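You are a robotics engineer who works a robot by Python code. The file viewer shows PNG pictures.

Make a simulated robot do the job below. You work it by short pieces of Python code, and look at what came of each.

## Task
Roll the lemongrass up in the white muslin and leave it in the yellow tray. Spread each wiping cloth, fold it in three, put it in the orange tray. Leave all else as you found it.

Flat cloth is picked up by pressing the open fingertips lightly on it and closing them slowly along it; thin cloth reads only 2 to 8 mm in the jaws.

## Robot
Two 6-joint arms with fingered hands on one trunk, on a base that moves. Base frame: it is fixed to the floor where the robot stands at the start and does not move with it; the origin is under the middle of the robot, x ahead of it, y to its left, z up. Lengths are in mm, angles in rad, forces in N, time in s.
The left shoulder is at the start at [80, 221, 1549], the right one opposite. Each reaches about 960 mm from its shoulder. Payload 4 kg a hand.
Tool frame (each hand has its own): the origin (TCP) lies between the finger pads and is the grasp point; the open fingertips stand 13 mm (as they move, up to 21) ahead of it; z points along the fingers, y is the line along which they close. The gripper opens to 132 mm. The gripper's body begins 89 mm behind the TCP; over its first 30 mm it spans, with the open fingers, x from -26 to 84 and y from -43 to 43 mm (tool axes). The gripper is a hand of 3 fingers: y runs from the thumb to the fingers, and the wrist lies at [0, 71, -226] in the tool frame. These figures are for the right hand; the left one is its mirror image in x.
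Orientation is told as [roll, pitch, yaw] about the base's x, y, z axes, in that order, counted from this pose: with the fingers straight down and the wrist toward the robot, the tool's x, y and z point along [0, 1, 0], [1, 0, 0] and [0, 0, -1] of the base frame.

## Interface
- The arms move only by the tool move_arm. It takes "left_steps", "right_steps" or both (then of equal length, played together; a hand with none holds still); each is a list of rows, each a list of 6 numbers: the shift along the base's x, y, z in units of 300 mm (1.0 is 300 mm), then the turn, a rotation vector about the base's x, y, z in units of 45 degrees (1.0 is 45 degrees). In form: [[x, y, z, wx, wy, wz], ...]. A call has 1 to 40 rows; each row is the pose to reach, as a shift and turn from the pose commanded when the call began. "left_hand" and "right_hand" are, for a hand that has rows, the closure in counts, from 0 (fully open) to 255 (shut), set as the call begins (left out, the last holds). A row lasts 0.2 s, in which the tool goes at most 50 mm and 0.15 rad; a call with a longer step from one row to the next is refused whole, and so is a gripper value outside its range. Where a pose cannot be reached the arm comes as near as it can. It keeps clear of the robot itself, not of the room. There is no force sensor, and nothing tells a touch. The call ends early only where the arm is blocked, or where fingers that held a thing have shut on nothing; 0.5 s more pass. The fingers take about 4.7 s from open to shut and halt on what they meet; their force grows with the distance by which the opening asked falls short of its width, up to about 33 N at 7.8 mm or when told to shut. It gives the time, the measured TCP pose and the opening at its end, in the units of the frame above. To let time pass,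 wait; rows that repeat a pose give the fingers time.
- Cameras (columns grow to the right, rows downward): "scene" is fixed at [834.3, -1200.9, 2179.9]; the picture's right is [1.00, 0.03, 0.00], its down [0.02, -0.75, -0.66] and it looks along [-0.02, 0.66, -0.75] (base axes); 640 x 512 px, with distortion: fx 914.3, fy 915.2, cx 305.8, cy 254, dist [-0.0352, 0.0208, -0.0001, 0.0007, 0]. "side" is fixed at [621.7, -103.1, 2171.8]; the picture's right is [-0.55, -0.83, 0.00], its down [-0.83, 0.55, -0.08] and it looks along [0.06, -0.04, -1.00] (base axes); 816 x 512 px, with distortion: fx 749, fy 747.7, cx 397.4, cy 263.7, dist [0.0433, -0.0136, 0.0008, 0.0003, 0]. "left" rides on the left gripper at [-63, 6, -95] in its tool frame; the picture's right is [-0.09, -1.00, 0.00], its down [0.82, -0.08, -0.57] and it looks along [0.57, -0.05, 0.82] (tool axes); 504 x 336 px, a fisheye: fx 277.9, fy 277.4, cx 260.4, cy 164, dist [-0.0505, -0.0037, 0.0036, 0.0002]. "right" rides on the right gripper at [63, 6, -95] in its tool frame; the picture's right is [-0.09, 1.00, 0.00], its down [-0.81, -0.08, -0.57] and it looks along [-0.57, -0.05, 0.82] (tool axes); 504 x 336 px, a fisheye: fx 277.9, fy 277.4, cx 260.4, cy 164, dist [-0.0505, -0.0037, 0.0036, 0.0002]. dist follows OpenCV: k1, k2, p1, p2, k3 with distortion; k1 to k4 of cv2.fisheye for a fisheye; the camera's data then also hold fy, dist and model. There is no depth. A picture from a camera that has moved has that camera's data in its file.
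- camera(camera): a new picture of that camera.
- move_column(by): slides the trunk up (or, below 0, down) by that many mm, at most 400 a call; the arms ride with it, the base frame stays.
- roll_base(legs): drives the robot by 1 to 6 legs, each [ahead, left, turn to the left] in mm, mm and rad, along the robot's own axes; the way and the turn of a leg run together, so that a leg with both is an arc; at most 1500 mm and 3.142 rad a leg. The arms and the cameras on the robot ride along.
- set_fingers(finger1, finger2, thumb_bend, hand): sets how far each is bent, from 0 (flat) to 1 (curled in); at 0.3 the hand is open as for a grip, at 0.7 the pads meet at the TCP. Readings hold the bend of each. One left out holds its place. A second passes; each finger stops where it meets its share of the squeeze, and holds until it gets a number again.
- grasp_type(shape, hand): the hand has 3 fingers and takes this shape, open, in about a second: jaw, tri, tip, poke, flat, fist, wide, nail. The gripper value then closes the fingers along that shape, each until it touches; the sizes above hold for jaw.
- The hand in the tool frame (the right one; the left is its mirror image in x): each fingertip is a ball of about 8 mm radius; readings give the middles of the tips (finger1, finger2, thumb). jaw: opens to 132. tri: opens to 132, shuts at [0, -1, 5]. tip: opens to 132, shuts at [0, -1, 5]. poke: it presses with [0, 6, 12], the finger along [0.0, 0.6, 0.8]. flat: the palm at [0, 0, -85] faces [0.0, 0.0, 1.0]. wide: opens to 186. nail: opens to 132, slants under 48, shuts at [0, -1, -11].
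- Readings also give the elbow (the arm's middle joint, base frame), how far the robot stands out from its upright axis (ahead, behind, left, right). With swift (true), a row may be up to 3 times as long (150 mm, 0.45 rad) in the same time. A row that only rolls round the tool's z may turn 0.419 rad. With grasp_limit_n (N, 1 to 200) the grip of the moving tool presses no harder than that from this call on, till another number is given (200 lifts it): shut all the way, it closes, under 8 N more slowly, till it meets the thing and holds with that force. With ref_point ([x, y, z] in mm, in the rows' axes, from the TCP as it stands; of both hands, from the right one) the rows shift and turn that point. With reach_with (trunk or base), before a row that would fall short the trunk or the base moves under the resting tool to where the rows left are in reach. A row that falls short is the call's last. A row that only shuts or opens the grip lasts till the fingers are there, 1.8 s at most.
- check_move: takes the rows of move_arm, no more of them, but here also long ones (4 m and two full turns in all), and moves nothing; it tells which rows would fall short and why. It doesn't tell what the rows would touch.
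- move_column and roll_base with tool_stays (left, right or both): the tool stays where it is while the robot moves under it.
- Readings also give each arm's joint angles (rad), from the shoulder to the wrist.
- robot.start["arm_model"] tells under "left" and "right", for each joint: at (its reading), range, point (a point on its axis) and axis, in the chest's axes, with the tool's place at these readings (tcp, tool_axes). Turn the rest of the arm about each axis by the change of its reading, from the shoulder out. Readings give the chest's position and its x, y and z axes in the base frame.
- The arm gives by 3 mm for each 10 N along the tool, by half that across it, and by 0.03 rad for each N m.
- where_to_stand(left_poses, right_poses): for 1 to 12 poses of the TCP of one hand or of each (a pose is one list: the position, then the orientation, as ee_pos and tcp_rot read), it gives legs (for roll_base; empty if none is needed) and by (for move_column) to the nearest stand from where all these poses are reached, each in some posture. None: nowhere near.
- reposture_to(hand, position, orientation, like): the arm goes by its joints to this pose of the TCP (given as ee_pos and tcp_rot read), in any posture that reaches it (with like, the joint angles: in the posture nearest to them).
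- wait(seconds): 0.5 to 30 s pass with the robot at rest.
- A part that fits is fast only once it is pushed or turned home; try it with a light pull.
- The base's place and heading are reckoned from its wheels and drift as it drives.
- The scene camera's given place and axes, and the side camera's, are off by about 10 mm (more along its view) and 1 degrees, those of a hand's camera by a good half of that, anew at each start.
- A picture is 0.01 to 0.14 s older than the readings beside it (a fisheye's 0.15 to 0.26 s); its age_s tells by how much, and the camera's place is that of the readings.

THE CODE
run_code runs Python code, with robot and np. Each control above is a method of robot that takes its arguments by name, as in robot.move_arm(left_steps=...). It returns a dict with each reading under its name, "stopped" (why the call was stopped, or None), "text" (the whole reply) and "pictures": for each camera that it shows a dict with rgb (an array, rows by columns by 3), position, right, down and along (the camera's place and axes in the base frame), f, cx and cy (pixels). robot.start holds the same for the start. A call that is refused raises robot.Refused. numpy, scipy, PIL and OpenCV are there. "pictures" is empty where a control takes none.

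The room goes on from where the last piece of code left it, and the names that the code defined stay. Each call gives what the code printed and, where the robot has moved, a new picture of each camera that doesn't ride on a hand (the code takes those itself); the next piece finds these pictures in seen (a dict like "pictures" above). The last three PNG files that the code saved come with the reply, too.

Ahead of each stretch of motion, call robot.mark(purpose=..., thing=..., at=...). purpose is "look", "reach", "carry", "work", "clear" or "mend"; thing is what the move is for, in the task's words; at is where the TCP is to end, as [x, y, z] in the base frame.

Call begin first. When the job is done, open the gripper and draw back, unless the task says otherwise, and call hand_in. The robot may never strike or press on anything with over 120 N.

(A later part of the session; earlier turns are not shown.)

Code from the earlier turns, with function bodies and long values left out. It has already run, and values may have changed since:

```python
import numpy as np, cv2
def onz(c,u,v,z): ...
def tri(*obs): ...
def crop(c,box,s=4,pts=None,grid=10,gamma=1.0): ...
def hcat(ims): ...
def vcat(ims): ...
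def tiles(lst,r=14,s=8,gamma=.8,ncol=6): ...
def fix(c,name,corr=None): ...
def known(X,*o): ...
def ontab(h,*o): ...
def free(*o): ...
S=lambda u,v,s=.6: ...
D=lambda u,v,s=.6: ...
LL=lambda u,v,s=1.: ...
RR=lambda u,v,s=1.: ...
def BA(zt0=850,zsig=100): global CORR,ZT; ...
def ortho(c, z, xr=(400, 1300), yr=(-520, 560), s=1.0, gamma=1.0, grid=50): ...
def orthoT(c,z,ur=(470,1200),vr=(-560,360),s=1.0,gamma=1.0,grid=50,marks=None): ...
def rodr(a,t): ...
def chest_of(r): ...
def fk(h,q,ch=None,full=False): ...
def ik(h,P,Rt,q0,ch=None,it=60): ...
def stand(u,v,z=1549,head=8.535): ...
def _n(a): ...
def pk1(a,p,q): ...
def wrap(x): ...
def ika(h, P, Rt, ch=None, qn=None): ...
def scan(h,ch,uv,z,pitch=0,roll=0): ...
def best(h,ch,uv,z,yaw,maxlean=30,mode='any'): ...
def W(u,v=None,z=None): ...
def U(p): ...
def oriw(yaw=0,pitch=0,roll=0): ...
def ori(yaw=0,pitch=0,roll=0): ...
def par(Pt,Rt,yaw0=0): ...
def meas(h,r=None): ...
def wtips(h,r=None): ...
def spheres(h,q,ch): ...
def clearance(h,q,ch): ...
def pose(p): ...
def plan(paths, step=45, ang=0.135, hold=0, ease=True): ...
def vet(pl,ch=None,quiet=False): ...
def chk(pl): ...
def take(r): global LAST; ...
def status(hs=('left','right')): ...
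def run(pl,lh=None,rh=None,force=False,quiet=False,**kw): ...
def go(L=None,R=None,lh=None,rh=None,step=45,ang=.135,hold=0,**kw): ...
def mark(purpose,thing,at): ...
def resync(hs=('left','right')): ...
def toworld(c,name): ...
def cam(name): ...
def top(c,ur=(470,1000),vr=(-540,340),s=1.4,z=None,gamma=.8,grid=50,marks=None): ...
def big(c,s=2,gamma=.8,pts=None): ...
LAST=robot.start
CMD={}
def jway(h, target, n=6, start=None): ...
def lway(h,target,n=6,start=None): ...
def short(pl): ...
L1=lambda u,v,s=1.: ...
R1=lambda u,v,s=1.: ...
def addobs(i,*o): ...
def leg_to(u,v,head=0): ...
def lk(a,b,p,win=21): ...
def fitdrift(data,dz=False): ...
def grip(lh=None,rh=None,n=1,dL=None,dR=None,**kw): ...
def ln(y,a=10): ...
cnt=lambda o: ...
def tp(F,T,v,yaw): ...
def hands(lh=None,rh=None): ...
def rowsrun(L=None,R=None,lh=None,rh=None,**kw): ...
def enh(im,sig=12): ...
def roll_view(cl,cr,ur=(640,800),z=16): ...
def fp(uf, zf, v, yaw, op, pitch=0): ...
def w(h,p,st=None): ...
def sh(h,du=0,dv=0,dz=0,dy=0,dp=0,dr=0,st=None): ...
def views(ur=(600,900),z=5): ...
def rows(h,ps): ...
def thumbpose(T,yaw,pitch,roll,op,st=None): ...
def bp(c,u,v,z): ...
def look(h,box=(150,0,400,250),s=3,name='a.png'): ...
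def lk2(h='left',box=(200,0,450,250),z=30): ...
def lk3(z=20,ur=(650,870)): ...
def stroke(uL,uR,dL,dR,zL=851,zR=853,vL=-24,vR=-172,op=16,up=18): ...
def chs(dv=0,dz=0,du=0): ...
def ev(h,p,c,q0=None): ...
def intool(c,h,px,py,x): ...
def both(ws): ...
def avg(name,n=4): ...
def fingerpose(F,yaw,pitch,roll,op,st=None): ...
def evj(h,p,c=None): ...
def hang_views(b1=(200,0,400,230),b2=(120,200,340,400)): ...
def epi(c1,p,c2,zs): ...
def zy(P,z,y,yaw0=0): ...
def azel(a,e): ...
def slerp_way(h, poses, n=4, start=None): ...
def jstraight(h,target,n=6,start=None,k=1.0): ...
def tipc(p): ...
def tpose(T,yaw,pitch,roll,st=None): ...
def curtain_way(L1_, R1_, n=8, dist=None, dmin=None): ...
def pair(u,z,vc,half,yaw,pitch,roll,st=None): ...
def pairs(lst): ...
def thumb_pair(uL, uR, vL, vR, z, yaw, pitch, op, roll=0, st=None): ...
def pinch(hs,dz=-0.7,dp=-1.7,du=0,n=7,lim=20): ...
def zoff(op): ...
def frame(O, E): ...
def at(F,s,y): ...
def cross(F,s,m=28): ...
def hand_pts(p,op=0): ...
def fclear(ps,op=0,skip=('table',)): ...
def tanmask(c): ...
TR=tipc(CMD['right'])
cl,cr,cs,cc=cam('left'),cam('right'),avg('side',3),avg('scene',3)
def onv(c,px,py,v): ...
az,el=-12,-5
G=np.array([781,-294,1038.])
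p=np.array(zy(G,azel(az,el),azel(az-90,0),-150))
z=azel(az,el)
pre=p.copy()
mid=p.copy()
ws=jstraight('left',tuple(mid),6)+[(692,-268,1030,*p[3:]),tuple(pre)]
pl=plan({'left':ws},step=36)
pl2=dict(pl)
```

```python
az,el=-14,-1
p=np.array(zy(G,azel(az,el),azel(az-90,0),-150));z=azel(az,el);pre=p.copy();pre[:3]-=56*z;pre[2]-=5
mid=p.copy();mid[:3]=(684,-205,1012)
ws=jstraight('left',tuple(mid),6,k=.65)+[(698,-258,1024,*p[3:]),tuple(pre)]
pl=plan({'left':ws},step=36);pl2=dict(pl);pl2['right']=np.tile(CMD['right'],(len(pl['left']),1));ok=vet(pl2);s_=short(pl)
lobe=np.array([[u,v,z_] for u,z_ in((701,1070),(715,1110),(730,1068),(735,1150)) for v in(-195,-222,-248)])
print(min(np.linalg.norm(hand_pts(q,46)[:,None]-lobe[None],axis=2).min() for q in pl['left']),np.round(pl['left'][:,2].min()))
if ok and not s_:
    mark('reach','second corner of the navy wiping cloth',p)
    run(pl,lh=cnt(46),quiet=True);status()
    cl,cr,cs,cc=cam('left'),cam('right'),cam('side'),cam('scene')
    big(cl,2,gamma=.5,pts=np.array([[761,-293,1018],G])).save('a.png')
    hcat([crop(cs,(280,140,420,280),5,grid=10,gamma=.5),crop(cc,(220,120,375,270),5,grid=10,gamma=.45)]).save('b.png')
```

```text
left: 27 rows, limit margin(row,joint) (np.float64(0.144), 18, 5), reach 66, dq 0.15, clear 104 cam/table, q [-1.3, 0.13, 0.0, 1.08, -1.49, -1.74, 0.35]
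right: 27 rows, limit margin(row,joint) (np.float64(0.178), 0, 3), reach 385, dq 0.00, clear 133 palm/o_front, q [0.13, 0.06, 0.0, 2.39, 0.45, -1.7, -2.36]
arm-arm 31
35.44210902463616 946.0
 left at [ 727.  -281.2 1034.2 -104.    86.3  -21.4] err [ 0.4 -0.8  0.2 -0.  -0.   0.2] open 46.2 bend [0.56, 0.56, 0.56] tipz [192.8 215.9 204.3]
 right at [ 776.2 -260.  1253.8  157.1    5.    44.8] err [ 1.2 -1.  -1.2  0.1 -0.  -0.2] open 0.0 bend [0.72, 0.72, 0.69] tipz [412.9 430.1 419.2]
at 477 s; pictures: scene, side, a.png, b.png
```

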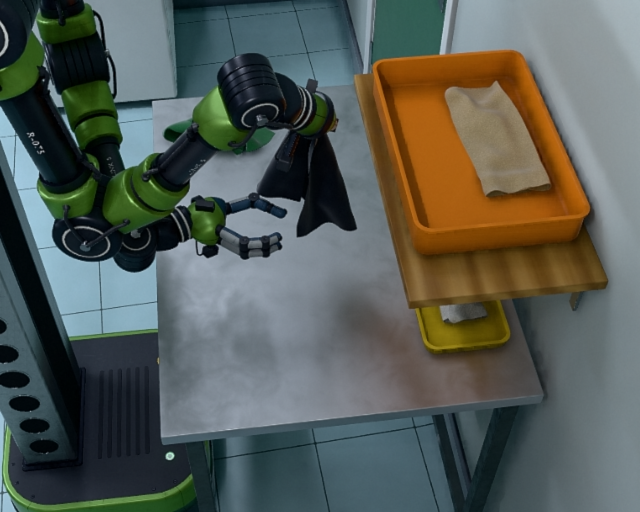

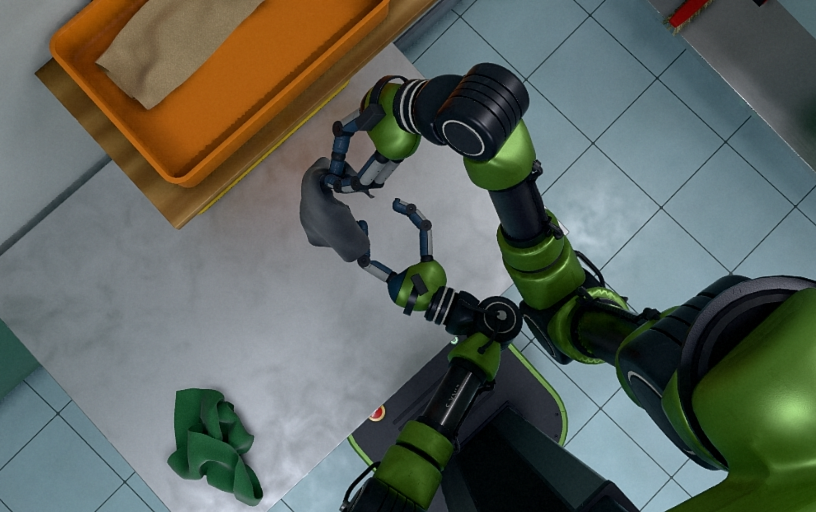

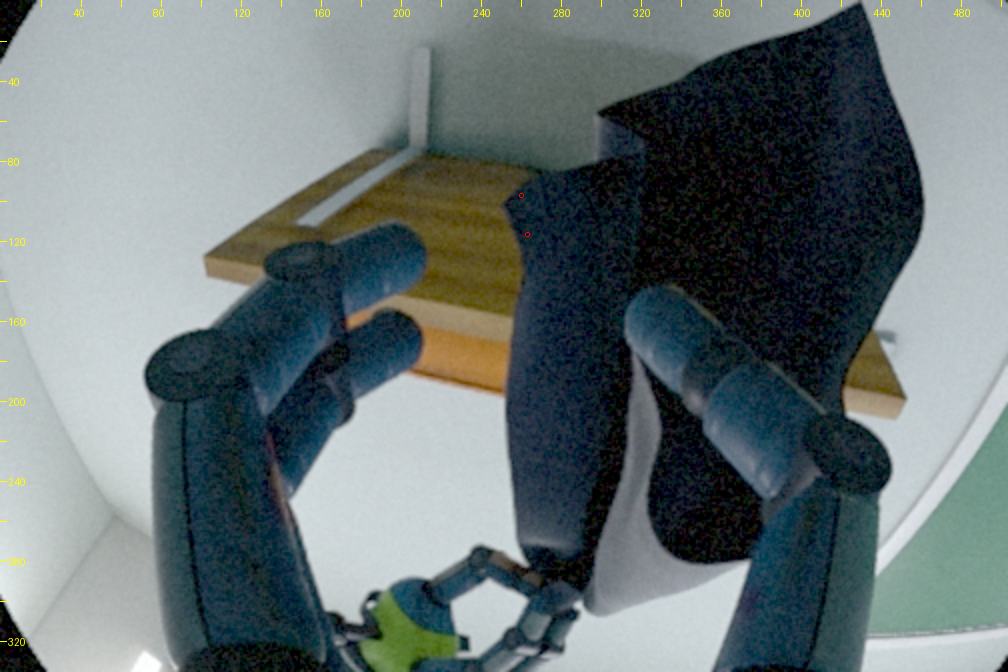

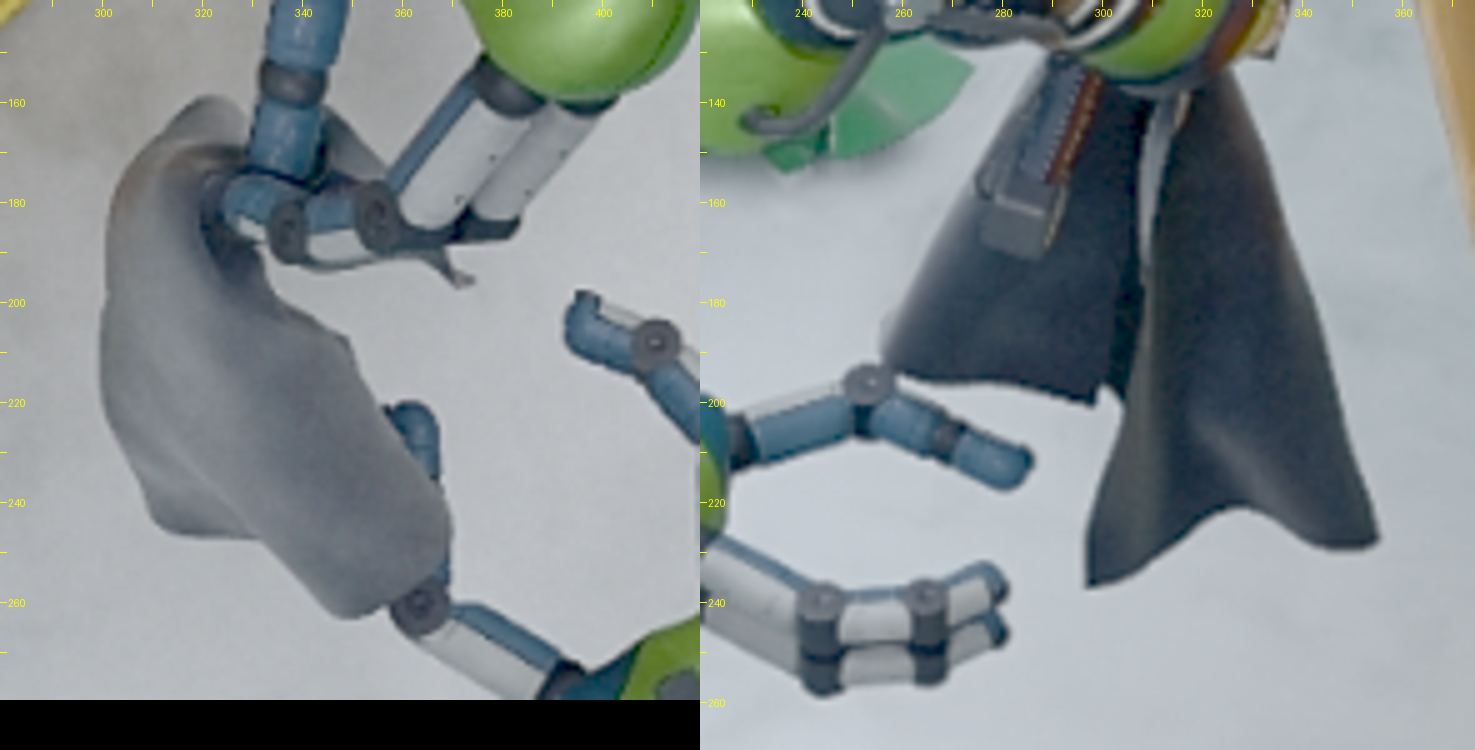

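```python
print(tri((cl,251.5,101),(cc,296.5,237),(cs,374,195.5)))
tg=p.copy();tg[:3]=(778,-294.5,1037)
go(L=[tuple(tg)],lh=cnt(34),step=18,quiet=True)
r=run({'left':np.array([tg])},lh=255,grasp_limit_n=25)
cl=cam('left');big(cl,2,gamma=.5).save('a.png')
```

```text
(array([ 761.6, -297.5, 1021. ]), [0.1, 1.0, 1.1])
left: 1 rows, limit margin(row,joint) (np.float64(0.367), 0, 5), reach 51, dq 0.00, clear 133 cam/table, q [-1.2, 0.22, 0.0, 0.97, -1.53, -1.64, 0.37]
t 484.1 chest [ 311.9 -136.2 1559.6]
 left at [ 778.6 -294.6 1036.8 -104.    86.3  -21.4] err [ 0.6 -0.1 -0.2 -0.  -0.   0.2] open 0.0 bend [0.72, 0.72, 0.7] tipz [193.9 219.2 206.5]
at 484 s; pictures: scene, side, a.png
```

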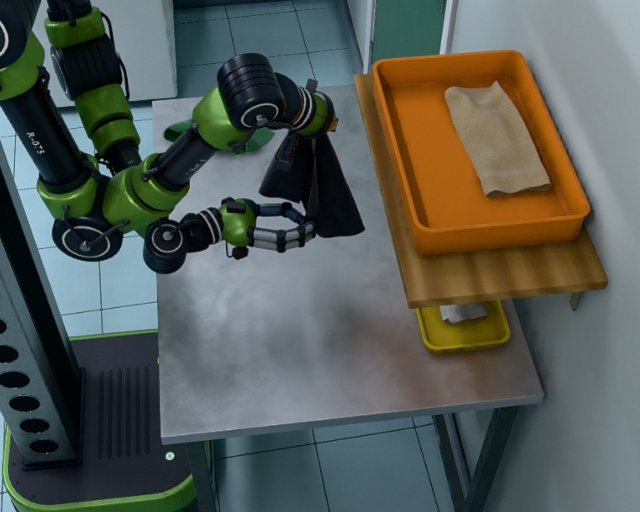

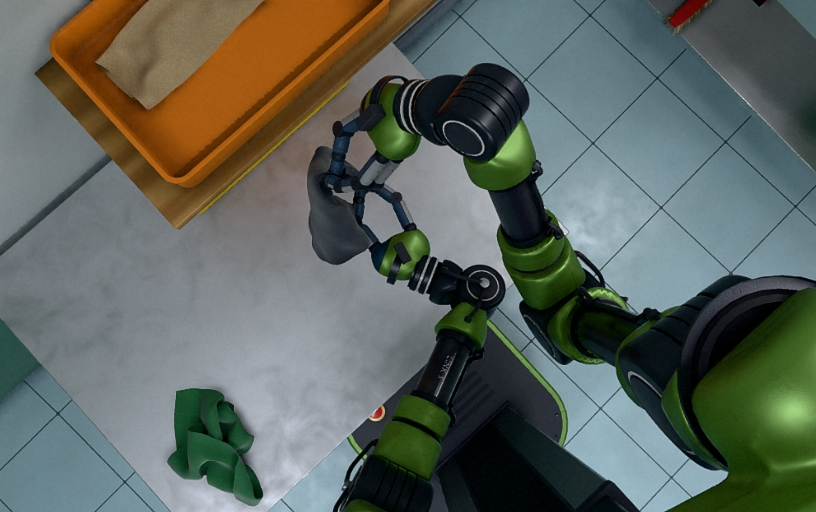

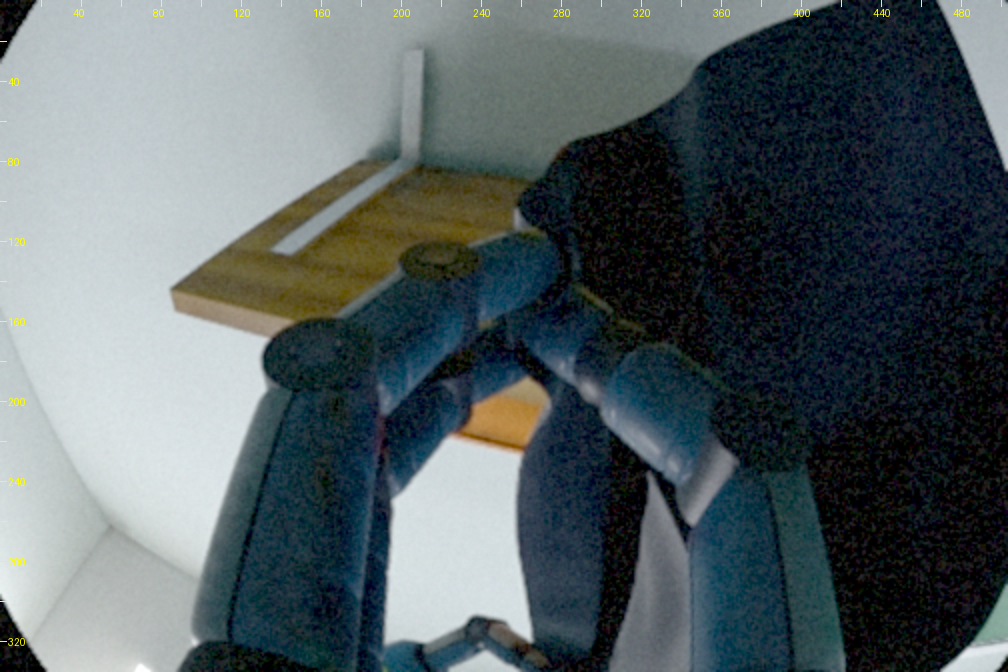

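```python
cl,cr,cs,cc=avg('left',3),cam('right'),avg('side',2),avg('scene',2)
hcat([crop(cl,(200,40,380,240),5,grid=10,gamma=.35),crop(cc,(250,150,375,270),7,grid=10,gamma=.4)]).save('a.png')
hcat([crop(cs,(290,130,430,280),6,grid=10,gamma=.5),big(cr,2,gamma=.5)]).save('b.png')
```

```text
at 487 s; pictures: a.png, b.png
```

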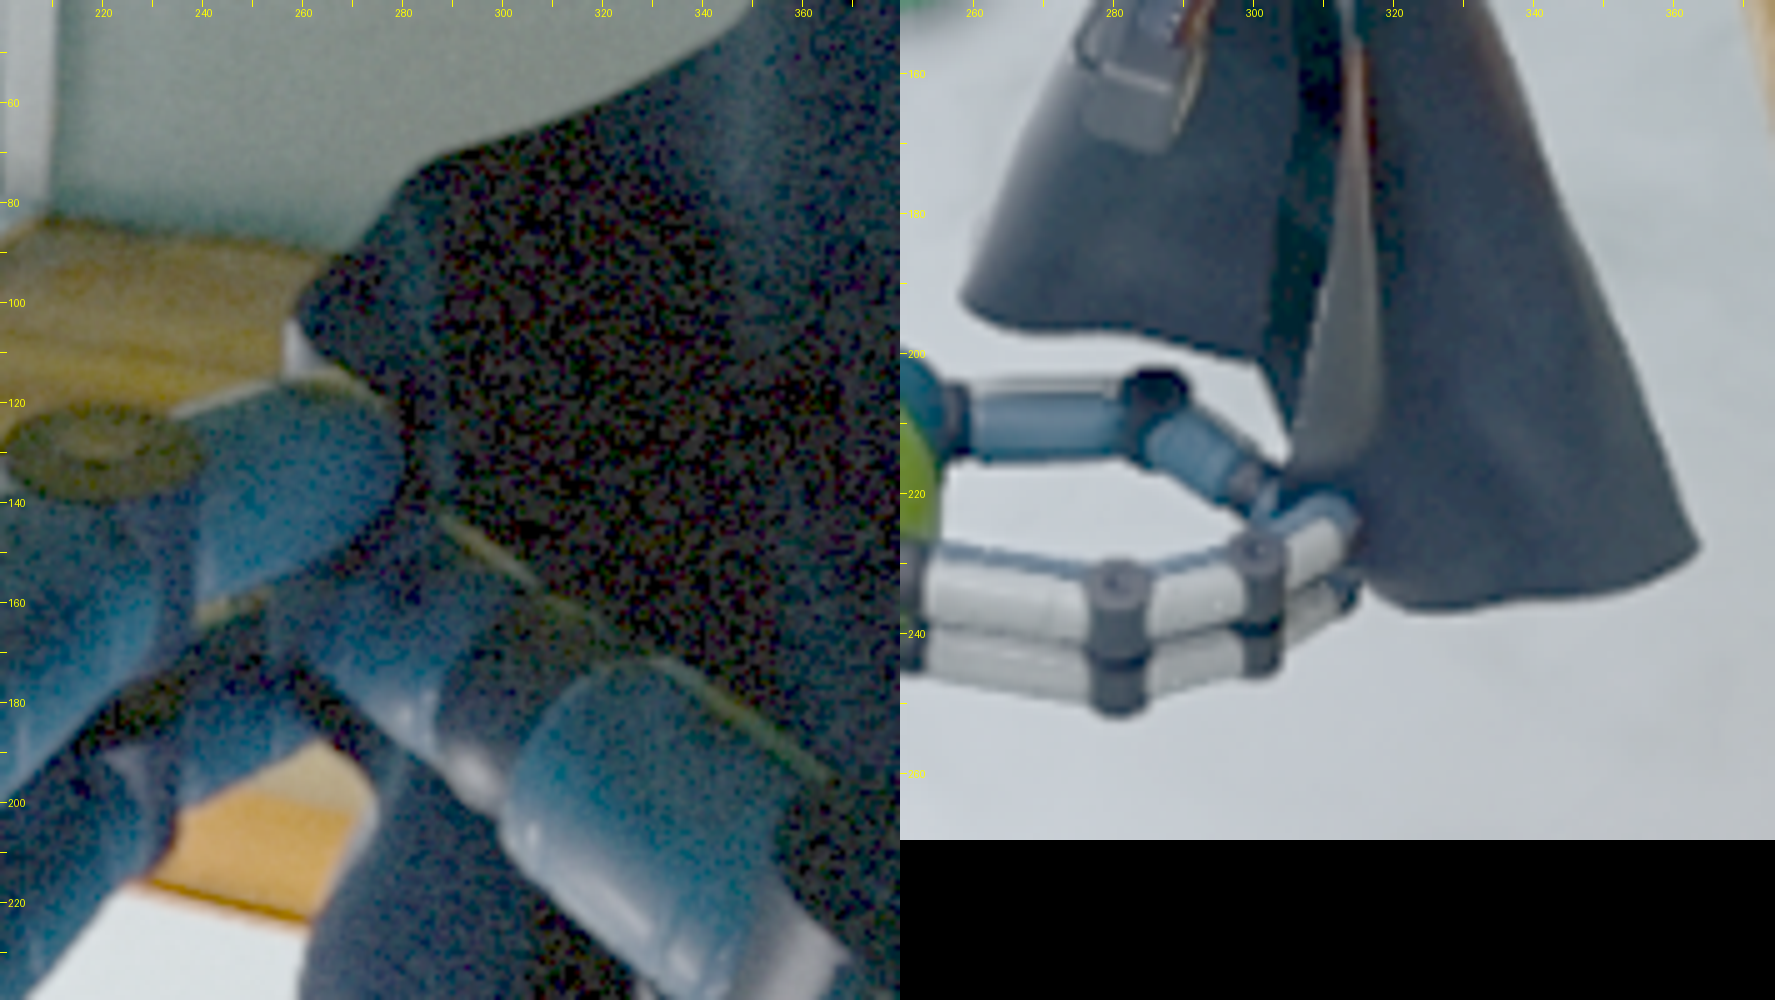

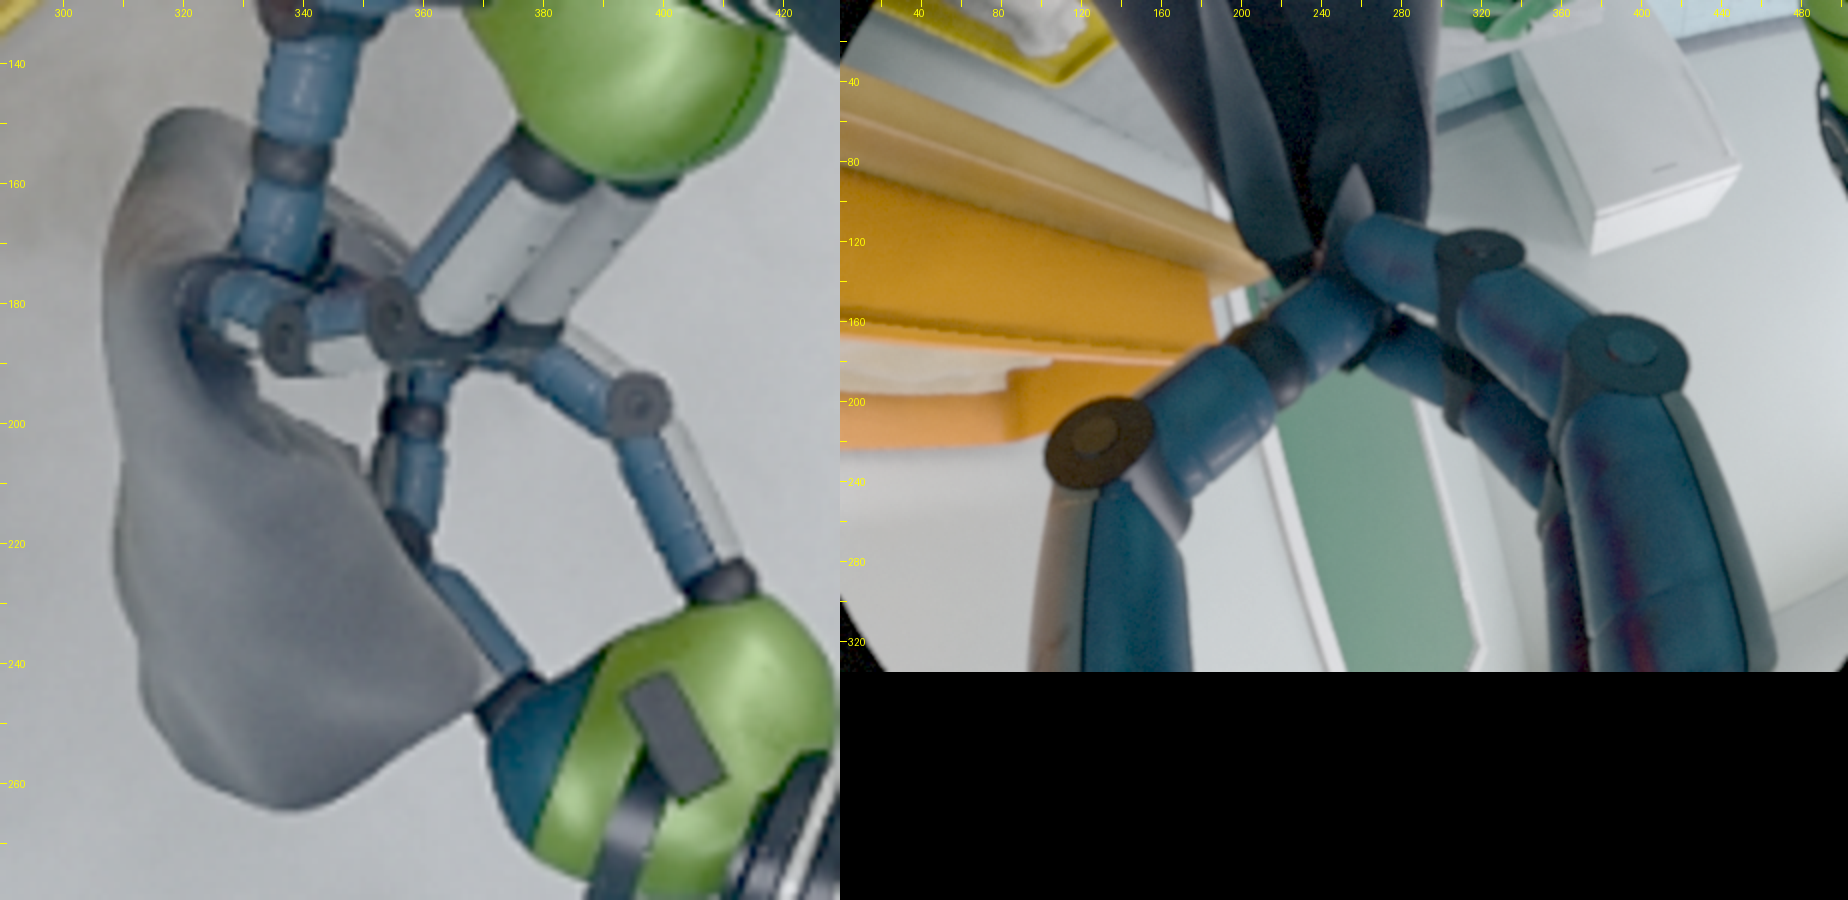

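```python
mark('work','spread the navy wiping cloth',(745,-290,1040))
go(L=[sh('left',-35,3,4,dp=-5)],step=12)
cl,cs,cc=avg('left',2),cam('side'),avg('scene',2)
hcat([crop(cl,(200,40,380,240),5,grid=10,gamma=.35),crop(cc,(250,150,375,270),7,grid=10,gamma=.4)]).save('a.png')
crop(cs,(290,130,430,280),6,grid=10,gamma=.5).save('b.png')
```

```text
left: 3 rows, limit margin(row,joint) (np.float64(0.324), 2, 5), reach 61, dq 0.07, clear 137 cam/table, q [-1.27, 0.13, 0.0, 1.17, -1.45, -1.68, 0.23]
t 488.4 chest [ 311.6 -135.9 1559.6]
 left at [ 743.6 -291.5 1041.5 -103.8   81.5  -21.2] err [0.6 0.  0.5 0.2 0.1 0.3] open 0.0 bend [0.72, 0.72, 0.7] tipz [198.2 223.4 210.7]
at 489 s; pictures: scene, side, a.png, b.png
```

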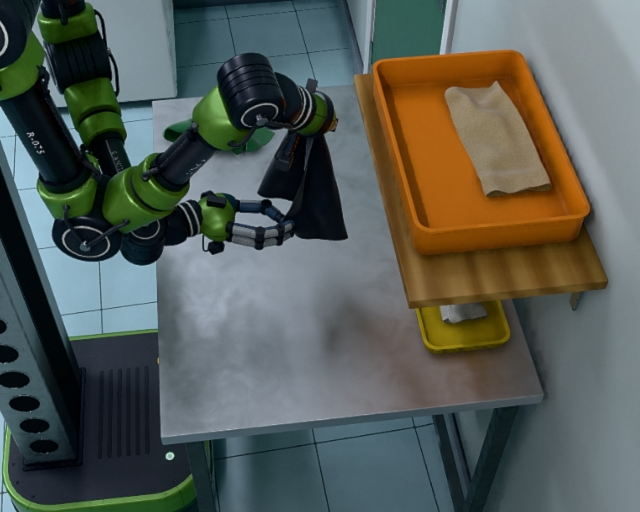

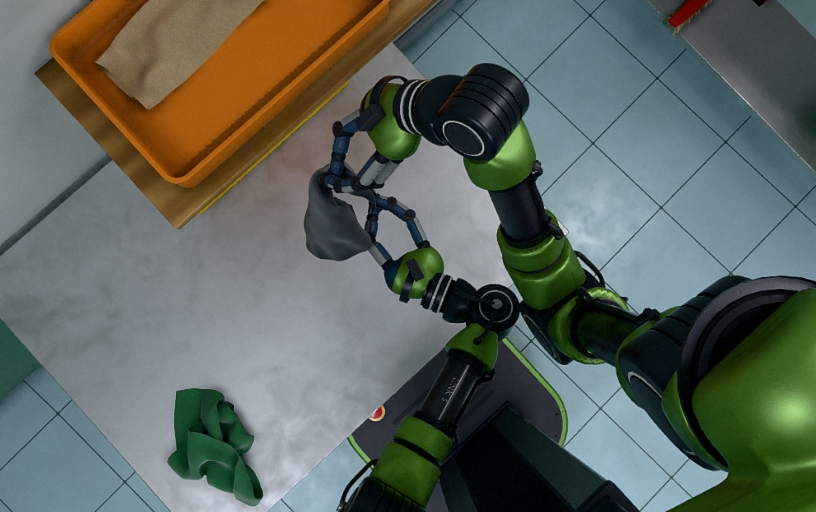

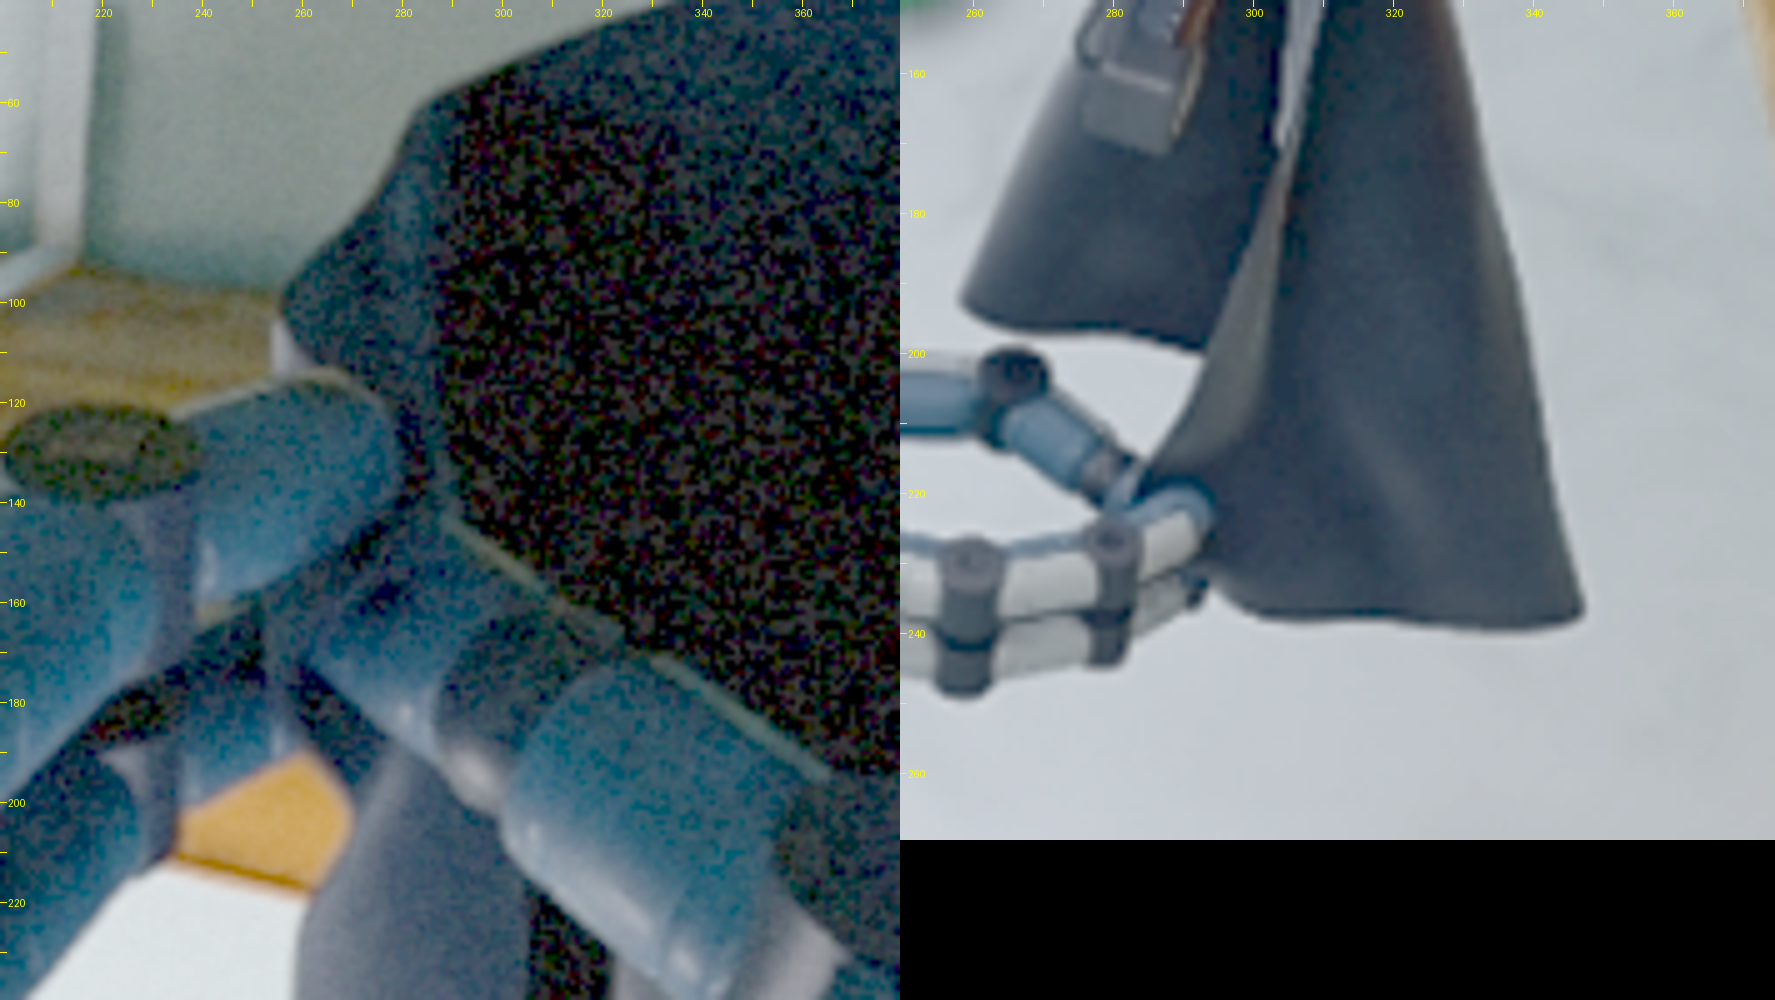

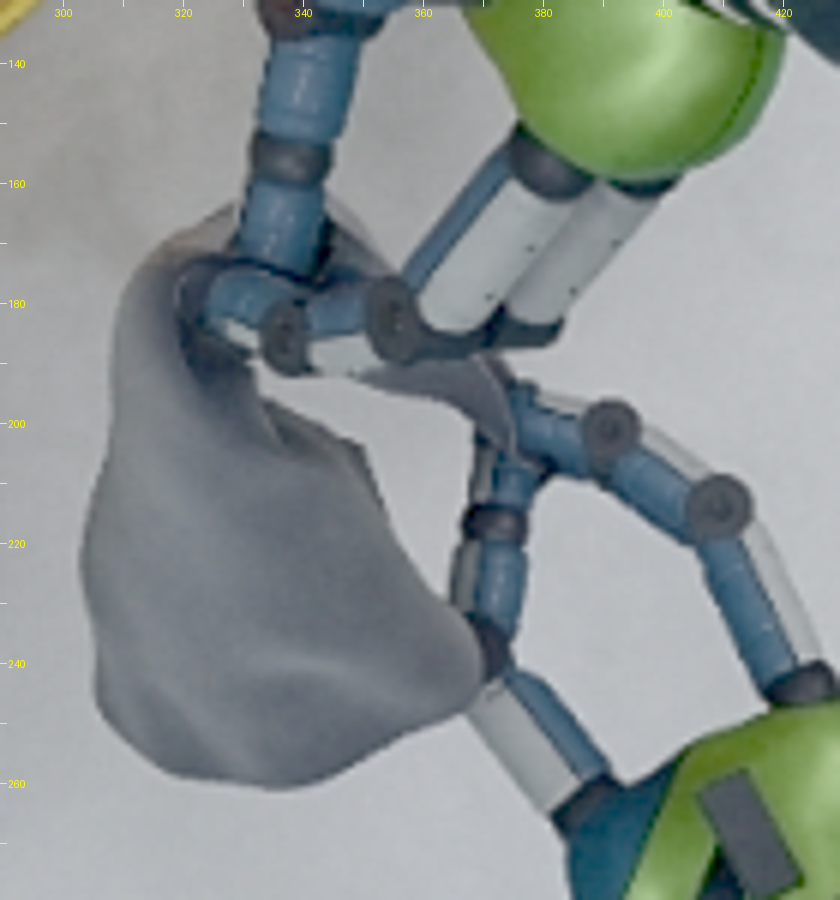

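```python
TL,TR=tipc(CMD['left']),tipc(CMD['right']);print(TL,TR,np.linalg.norm(TL-TR))
def chk2(L,R):
    ch=chest_of(LAST);ql,ml,rl=ika('left',*pose(np.array(L[:6])),ch);qr,mr,rr=ika('right',*pose(np.array(R[:6])),ch)
    d=min(np.linalg.norm(a[0]-b[0])-a[1]-b[1] for a in spheres('left',ql,ch) for b in spheres('right',qr,ch))
    return f"L {evj('left',np.array(L[:6]))} r{rl:.0f}  R {evj('right',np.array(R[:6]))} r{rr:.0f} gap {d:.0f} clr {min(clearance('left',ql,ch),clearance('right',qr,ch))[0]:.0f}"
for v,z in((-280,1070),(-180,930),(-80,848)):
  for oL in((-105,10,-30),(-115,5,-30),(-120,0,-25)):
    for oR in((105,15,10),(115,10,10),(125,5,15)):
        print(v,z,oL,oR,chk2(tpose((608,v,z),*oL),tpose((826,v,z),*oR)))
```

```text
[ 747.8 -292.8 1040.5] [ 775.4 -255.5 1251.5] 216.0311158533998
-280 1070 (-105, 10, -30) (105, 15, 10) L 0.02/5 r283  R 0.30/5 r261 gap -3 clr 50
-280 1070 (-105, 10, -30) (115, 10, 10) L 0.02/5 r283  R 0.35/5 r257 gap 2 clr 41
-280 1070 (-105, 10, -30) (125, 5, 15) L 0.02/5 r283  R 0.40/5 r257 gap 11 clr 31
-280 1070 (-115, 5, -30) (105, 15, 10) L 0.08/5 r283  R 0.30/5 r261 gap -3 clr 50
-280 1070 (-115, 5, -30) (115, 10, 10) L 0.08/5 r283  R 0.35/5 r257 gap 1 clr 41
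-280 1070 (-115, 5, -30) (125, 5, 15) L 0.08/5 r283  R 0.40/5 r257 gap 13 clr 31
-280 1070 (-120, 0, -25) (105, 15, 10) L 0.01/5 r269  R 0.30/5 r261 gap -17 clr 50
-280 1070 (-120, 0, -25) (115, 10, 10) L 0.01/5 r269  R 0.35/5 r257 gap -15 clr 41
-280 1070 (-120, 0, -25) (125, 5, 15) L 0.01/5 r269  R 0.40/5 r257 gap -2 clr 31
-180 930 (-105, 10, -30) (105, 15, 10) L 0.49/5 r238  R 0.51/5 r142 gap 26 clr 80
-180 930 (-105, 10, -30) (115, 10, 10) L 0.49/5 r238  R 0.57/5 r140 gap 31 clr 69
-180 930 (-105, 10, -30) (125, 5, 15) L 0.49/5 r238  R 0.68/5 r145 gap 47 clr 58
-180 930 (-115, 5, -30) (105, 15, 10) L 0.54/5 r238  R 0.51/5 r142 gap 23 clr 80
-180 930 (-115, 5, -30) (115, 10, 10) L 0.54/5 r238  R 0.57/5 r140 gap 28 clr 69
-180 930 (-115, 5, -30) (125, 5, 15) L 0.54/5 r238  R 0.68/5 r145 gap 45 clr 58
-180 930 (-120, 0, -25) (105, 15, 10) L 0.46/5 r230  R 0.51/5 r142 gap -0 clr 80
-180 930 (-120, 0, -25) (115, 10, 10) L 0.46/5 r230  R 0.57/5 r140 gap 5 clr 69
-180 930 (-120, 0, -25) (125, 5, 15) L 0.46/5 r230  R 0.68/5 r145 gap 21 clr 58
-80 848 (-105, 10, -30) (105, 15, 10) L 0.72/1 r198  R 0.66/5 r43 gap 63 clr 81
-80 848 (-105, 10, -30) (115, 10, 10) L 0.72/1 r198  R 0.72/5 r43 gap 70 clr 78
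-80 848 (-105, 10, -30) (125, 5, 15) L 0.72/1 r198  R 0.85/5 r52 gap 89 clr 69
-80 848 (-115, 5, -30) (105, 15, 10) L 0.73/1 r197  R 0.66/5 r43 gap 61 clr 82
-80 848 (-115, 5, -30) (115, 10, 10) L 0.73/1 r197  R 0.72/5 r43 gap 68 clr 78
-80 848 (-115, 5, -30) (125, 5, 15) L 0.73/1 r197  R 0.85/5 r52 gap 85 clr 69
-80 848 (-120, 0, -25) (105, 15, 10) L 0.78/1 r194  R 0.66/5 r43 gap 37 clr 86
-80 848 (-120, 0, -25) (115, 10, 10) L 0.78/1 r194  R 0.72/5 r43 gap 44 clr 78
-80 848 (-120, 0, -25) (125, 5, 15) L 0.78/1 r194  R 0.85/5 r52 gap 63 clr 69
at 489 s; pictures: none, as the robot has not moved
```

```python
status()
import inspect
cs=cam('scene'); cd=cam('side')
from PIL import Image
Image.fromarray(cs['rgb']).resize((1280,1024)).save('a.png')
Image.fromarray(cd['rgb']).resize((1632,1024)).save('b.png')
```

```text
left at [ 743.6 -291.5 1041.5 -103.8   81.5  -21.2] err [0.6 0.  0.5 0.2 0.1 0.3] open 0.0 bend [0.72, 0.72, 0.7] tipz [198.2 223.4 210.7]
 right at [ 776.8 -260.3 1253.5  157.1    5.    44.8] err [ 1.8 -1.3 -1.5  0.1 -0.  -0.2] open 0.0 bend [0.72, 0.72, 0.69] tipz [412.6 429.8 418.9]
at 491 s; pictures: a.png, b.png
```

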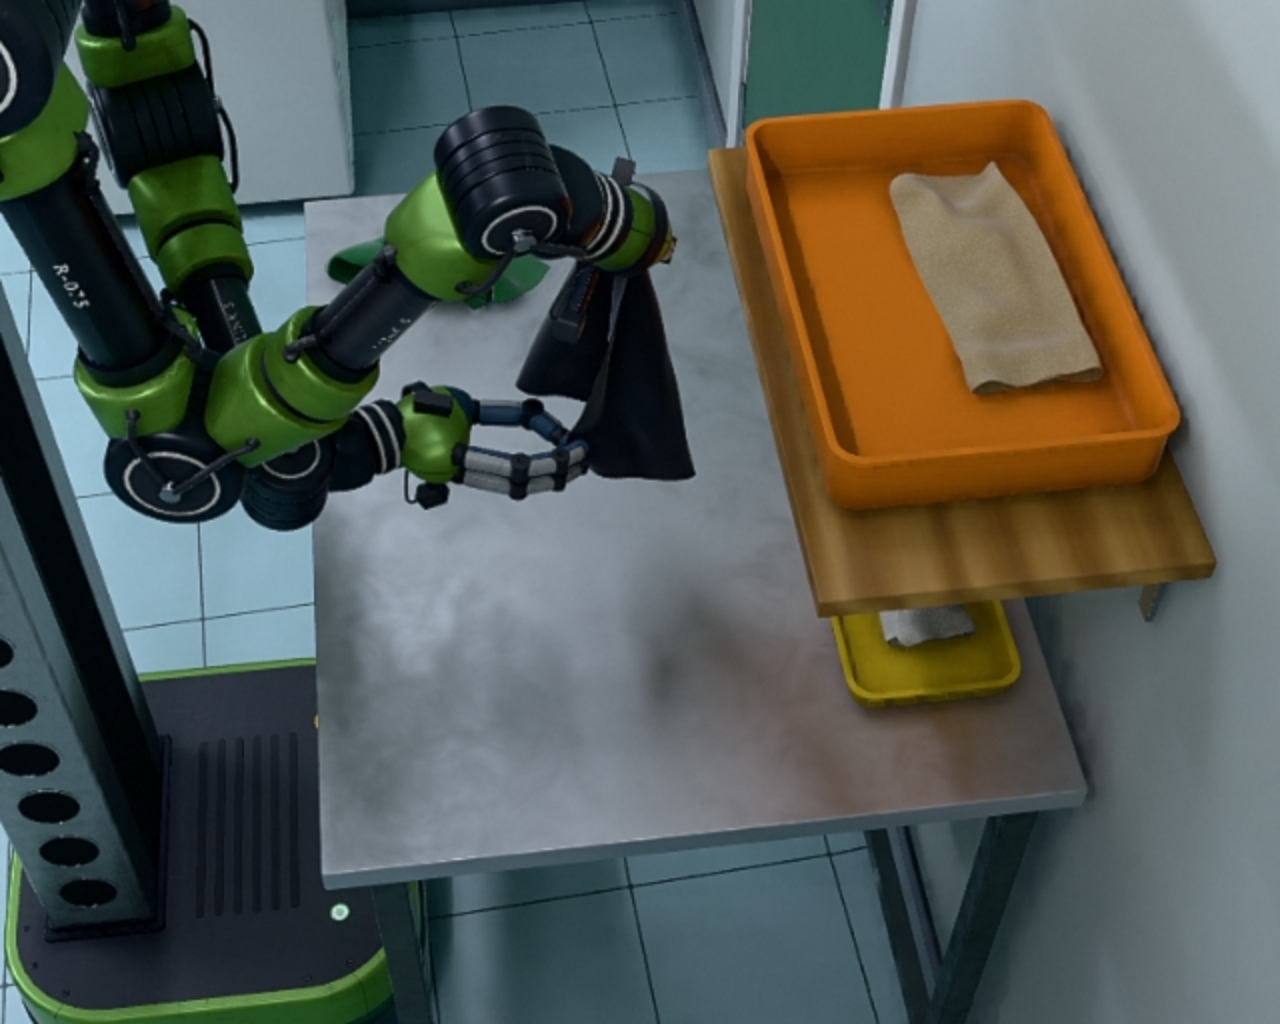

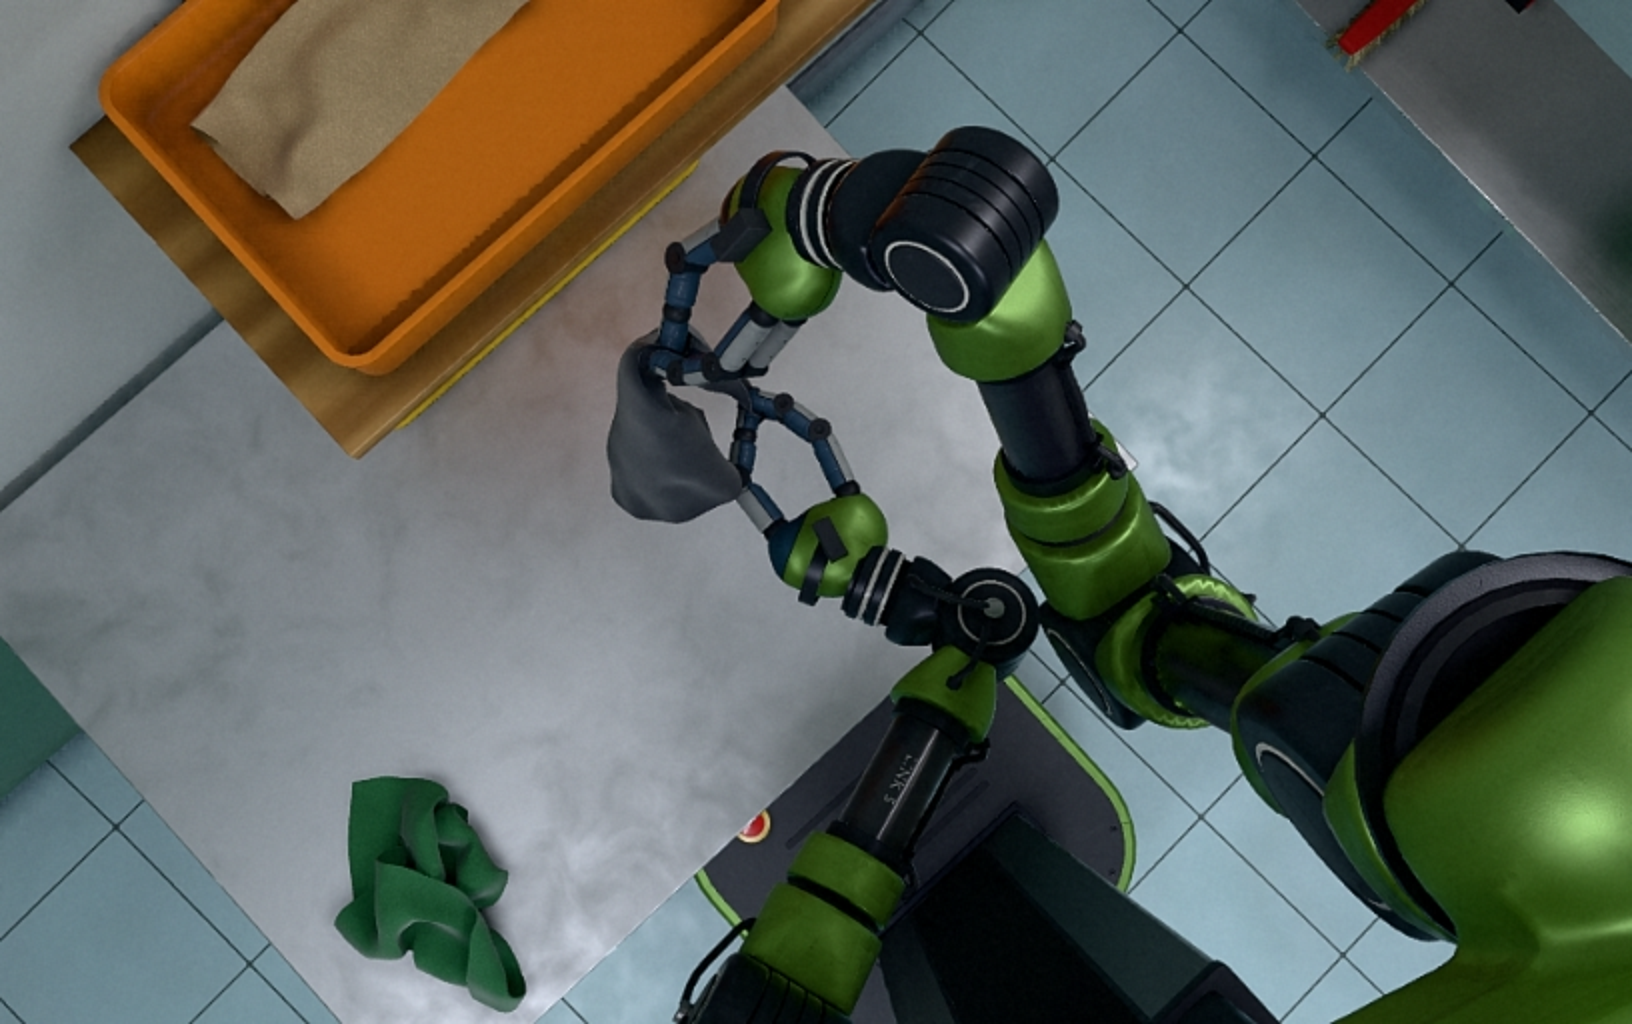

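```python
import os
import itertools
def ev2(L,R):
    ch=chest_of(LAST);ql,ml,rl=ika('left',*pose(np.array(L[:6])),ch,np.array(LAST['left_joint angles']));qr,mr,rr=ika('right',*pose(np.array(R[:6])),ch,np.array(LAST['right_joint angles']))
    d=min(np.linalg.norm(a[0]-b[0])-a[1]-b[1] for a in spheres('left',ql,ch) for b in spheres('right',qr,ch))
    return ml,mr,rl,rr,d,min(clearance('left',ql,ch),clearance('right',qr,ch))[0]
for (v,z) in [(-280,1060),(-250,1060),(-230,1060)]:
    res=[]
    for yl,pl_,rl in itertools.product([-100,-115,-130],[5,20,35],[-25,-35,-45]):
        for yr,pr,rr in [(125,5,15),(115,10,25),(110,15,15),(125,15,30)]:
            e=ev2(tpose((608,v,z),yl,pl_,rl),tpose((826,v,z),yr,pr,rr))
            res.append((round(min(e[0]*200,e[1]*200,e[2],e[3],e[4],e[5]),1),(yl,pl_,rl),(yr,pr,rr),np.round(e,2).tolist()))
    res.sort(reverse=True)
    print(v,z)
    for r in res[:6]:print('  ',r)
```

```text
-280 1060
   (np.float64(47.5), (-100, 20, -45), (110, 15, 15), [0.4, 0.42, 301.32, 264.21, 49.73, 47.52])
   (np.float64(47.5), (-115, 20, -45), (110, 15, 15), [0.46, 0.42, 300.15, 264.21, 54.84, 47.52])
   (np.float64(47.5), (-130, 35, -45), (110, 15, 15), [0.5, 0.42, 271.05, 264.21, 48.39, 47.52])
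   (np.float64(47.5), (-130, 20, -45), (110, 15, 15), [0.46, 0.42, 297.75, 264.21, 55.85, 47.52])
   (np.float64(47.5), (-130, 5, -45), (110, 15, 15), [0.45, 0.42, 302.37, 264.21, 53.98, 47.52])
   (np.float64(45.7), (-100, 35, -45), (125, 15, 30), [0.47, 0.55, 286.78, 273.96, 58.93, 45.73])
-250 1060
   (np.float64(47.5), (-100, 35, -45), (110, 15, 15), [0.44, 0.38, 304.47, 257.9, 68.47, 47.52])
   (np.float64(47.5), (-100, 20, -45), (110, 15, 15), [0.39, 0.38, 319.02, 257.9, 65.28, 47.52])
   (np.float64(47.5), (-100, 5, -45), (110, 15, 15), [0.27, 0.38, 309.77, 257.9, 51.21, 47.52])
   (np.float64(47.5), (-115, 35, -45), (110, 15, 15), [0.47, 0.38, 296.43, 257.9, 68.06, 47.52])
   (np.float64(47.5), (-115, 20, -45), (110, 15, 15), [0.4, 0.38, 317.66, 257.9, 66.05, 47.52])
   (np.float64(47.5), (-115, 5, -45), (110, 15, 15), [0.4, 0.38, 315.46, 257.9, 57.28, 47.52])
-230 1060
   (np.float64(47.5), (-100, 35, -35), (110, 15, 15), [0.29, 0.36, 307.65, 252.67, 50.6, 47.52])
   (np.float64(47.5), (-100, 35, -45), (110, 15, 15), [0.4, 0.36, 315.45, 252.67, 82.03, 47.52])
   (np.float64(47.5), (-100, 20, -45), (110, 15, 15), [0.36, 0.36, 329.98, 252.67, 72.82, 47.52])
   (np.float64(47.5), (-100, 5, -45), (110, 15, 15), [0.28, 0.36, 320.24, 252.67, 56.19, 47.52])
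   (np.float64(47.5), (-115, 35, -35), (110, 15, 15), [0.36, 0.36, 301.05, 252.67, 50.28, 47.52])
   (np.float64(47.5), (-115, 35, -45), (110, 15, 15), [0.43, 0.36, 307.2, 252.67, 82.02, 47.52])
at 491 s; pictures: none, as the robot has not moved
```

```python
L1=tpose((608,-268,1062),-110,15,-43);R1=tpose((826,-268,1062),120,13,20)
print(chk2(L1,R1))
wl,wr=curtain_way(L1,R1)
for a,b in zip(wl,wr): print(np.round(a),np.round(b),round(np.linalg.norm(tipc(a)-tipc(b))),chk2(a,b))
pl=plan({'left':wl,'right':wr},step=30,ang=.12);print(vet(pl),short(pl),fclear(pl['right']))
```

```text
L 0.39/5 r309  R 0.52/5 r269 gap 61 clr 43
[ 726. -289. 1044. -100.   73.  -18.] [ 794. -258. 1246.  150.    6.   44.] 212 L 0.27/5 r110  R 0.23/3 r369 gap -24 clr 116
[ 708. -285. 1048.  -98.   65.  -17.] [ 811. -258. 1232.  144.    7.   42.] 209 L 0.22/5 r142  R 0.28/3 r352 gap -44 clr 97
[ 691. -282. 1051.  -97.   56.  -18.] [ 823. -258. 1213.  139.    8.   39.] 208 L 0.19/5 r174  R 0.30/5 r337 gap -46 clr 79
[ 674. -279. 1054.  -97.   48.  -21.] [ 833. -260. 1190.  134.    9.   36.] 207 L 0.18/5 r207  R 0.33/5 r322 gap -43 clr 62
[ 657. -275. 1057.  -99.   40.  -26.] [ 838. -261. 1164.  129.   10.   33.] 208 L 0.19/5 r238  R 0.36/5 r308 gap -21 clr 48
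[ 640. -272. 1060. -101.   31.  -31.] [ 839. -264. 1134.  126.   11.   29.] 210 L 0.23/5 r267  R 0.40/5 r294 gap 12 clr 42
[ 624. -268. 1063. -105.   23.  -37.] [ 835. -266. 1102.  122.   12.   24.] 214 L 0.30/5 r291  R 0.46/5 r281 gap 41 clr 42
[ 607. -265. 1066. -110.   15.  -43.] [ 825. -270. 1067.  120.   13.   20.] 218 L 0.39/5 r309  R 0.52/5 r269 gap 61 clr 43
left: 11 rows, limit margin(row,joint) (np.float64(0.182), 4, 5), reach 101, dq 0.12, clear 160 cam/table, q [-1.07, -0.24, 0.0, 2.14, -0.38, -1.61, -0.75]
right: 11 rows, limit margin(row,joint) (np.float64(0.215), 0, 3), reach 269, dq 0.08, clear 40 palm/shelf, q [-0.19, -0.02, 0.0, 2.0, -0.38, -1.49, -1.83]
arm-arm -47
['left hand would fall short: row 2, 3 (row 2: the arm would meet the other arm; short by 9.0 mm and 0.07 rad; another posture of the arm reaches the last pose; with reach_with the robot looks for a place from which the rows are in reach)', 'right hand would fall short: row 3 (row 3: the arm would meet the other arm; short by 9.0 mm and 0.035 rad; another posture of the arm reaches the last pose; with reach_with the robot looks for a place from which the rows are in reach)']
True True (np.float64(22.059266760244746), 'shelf')
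at 494 s; pictures: scene, side
```

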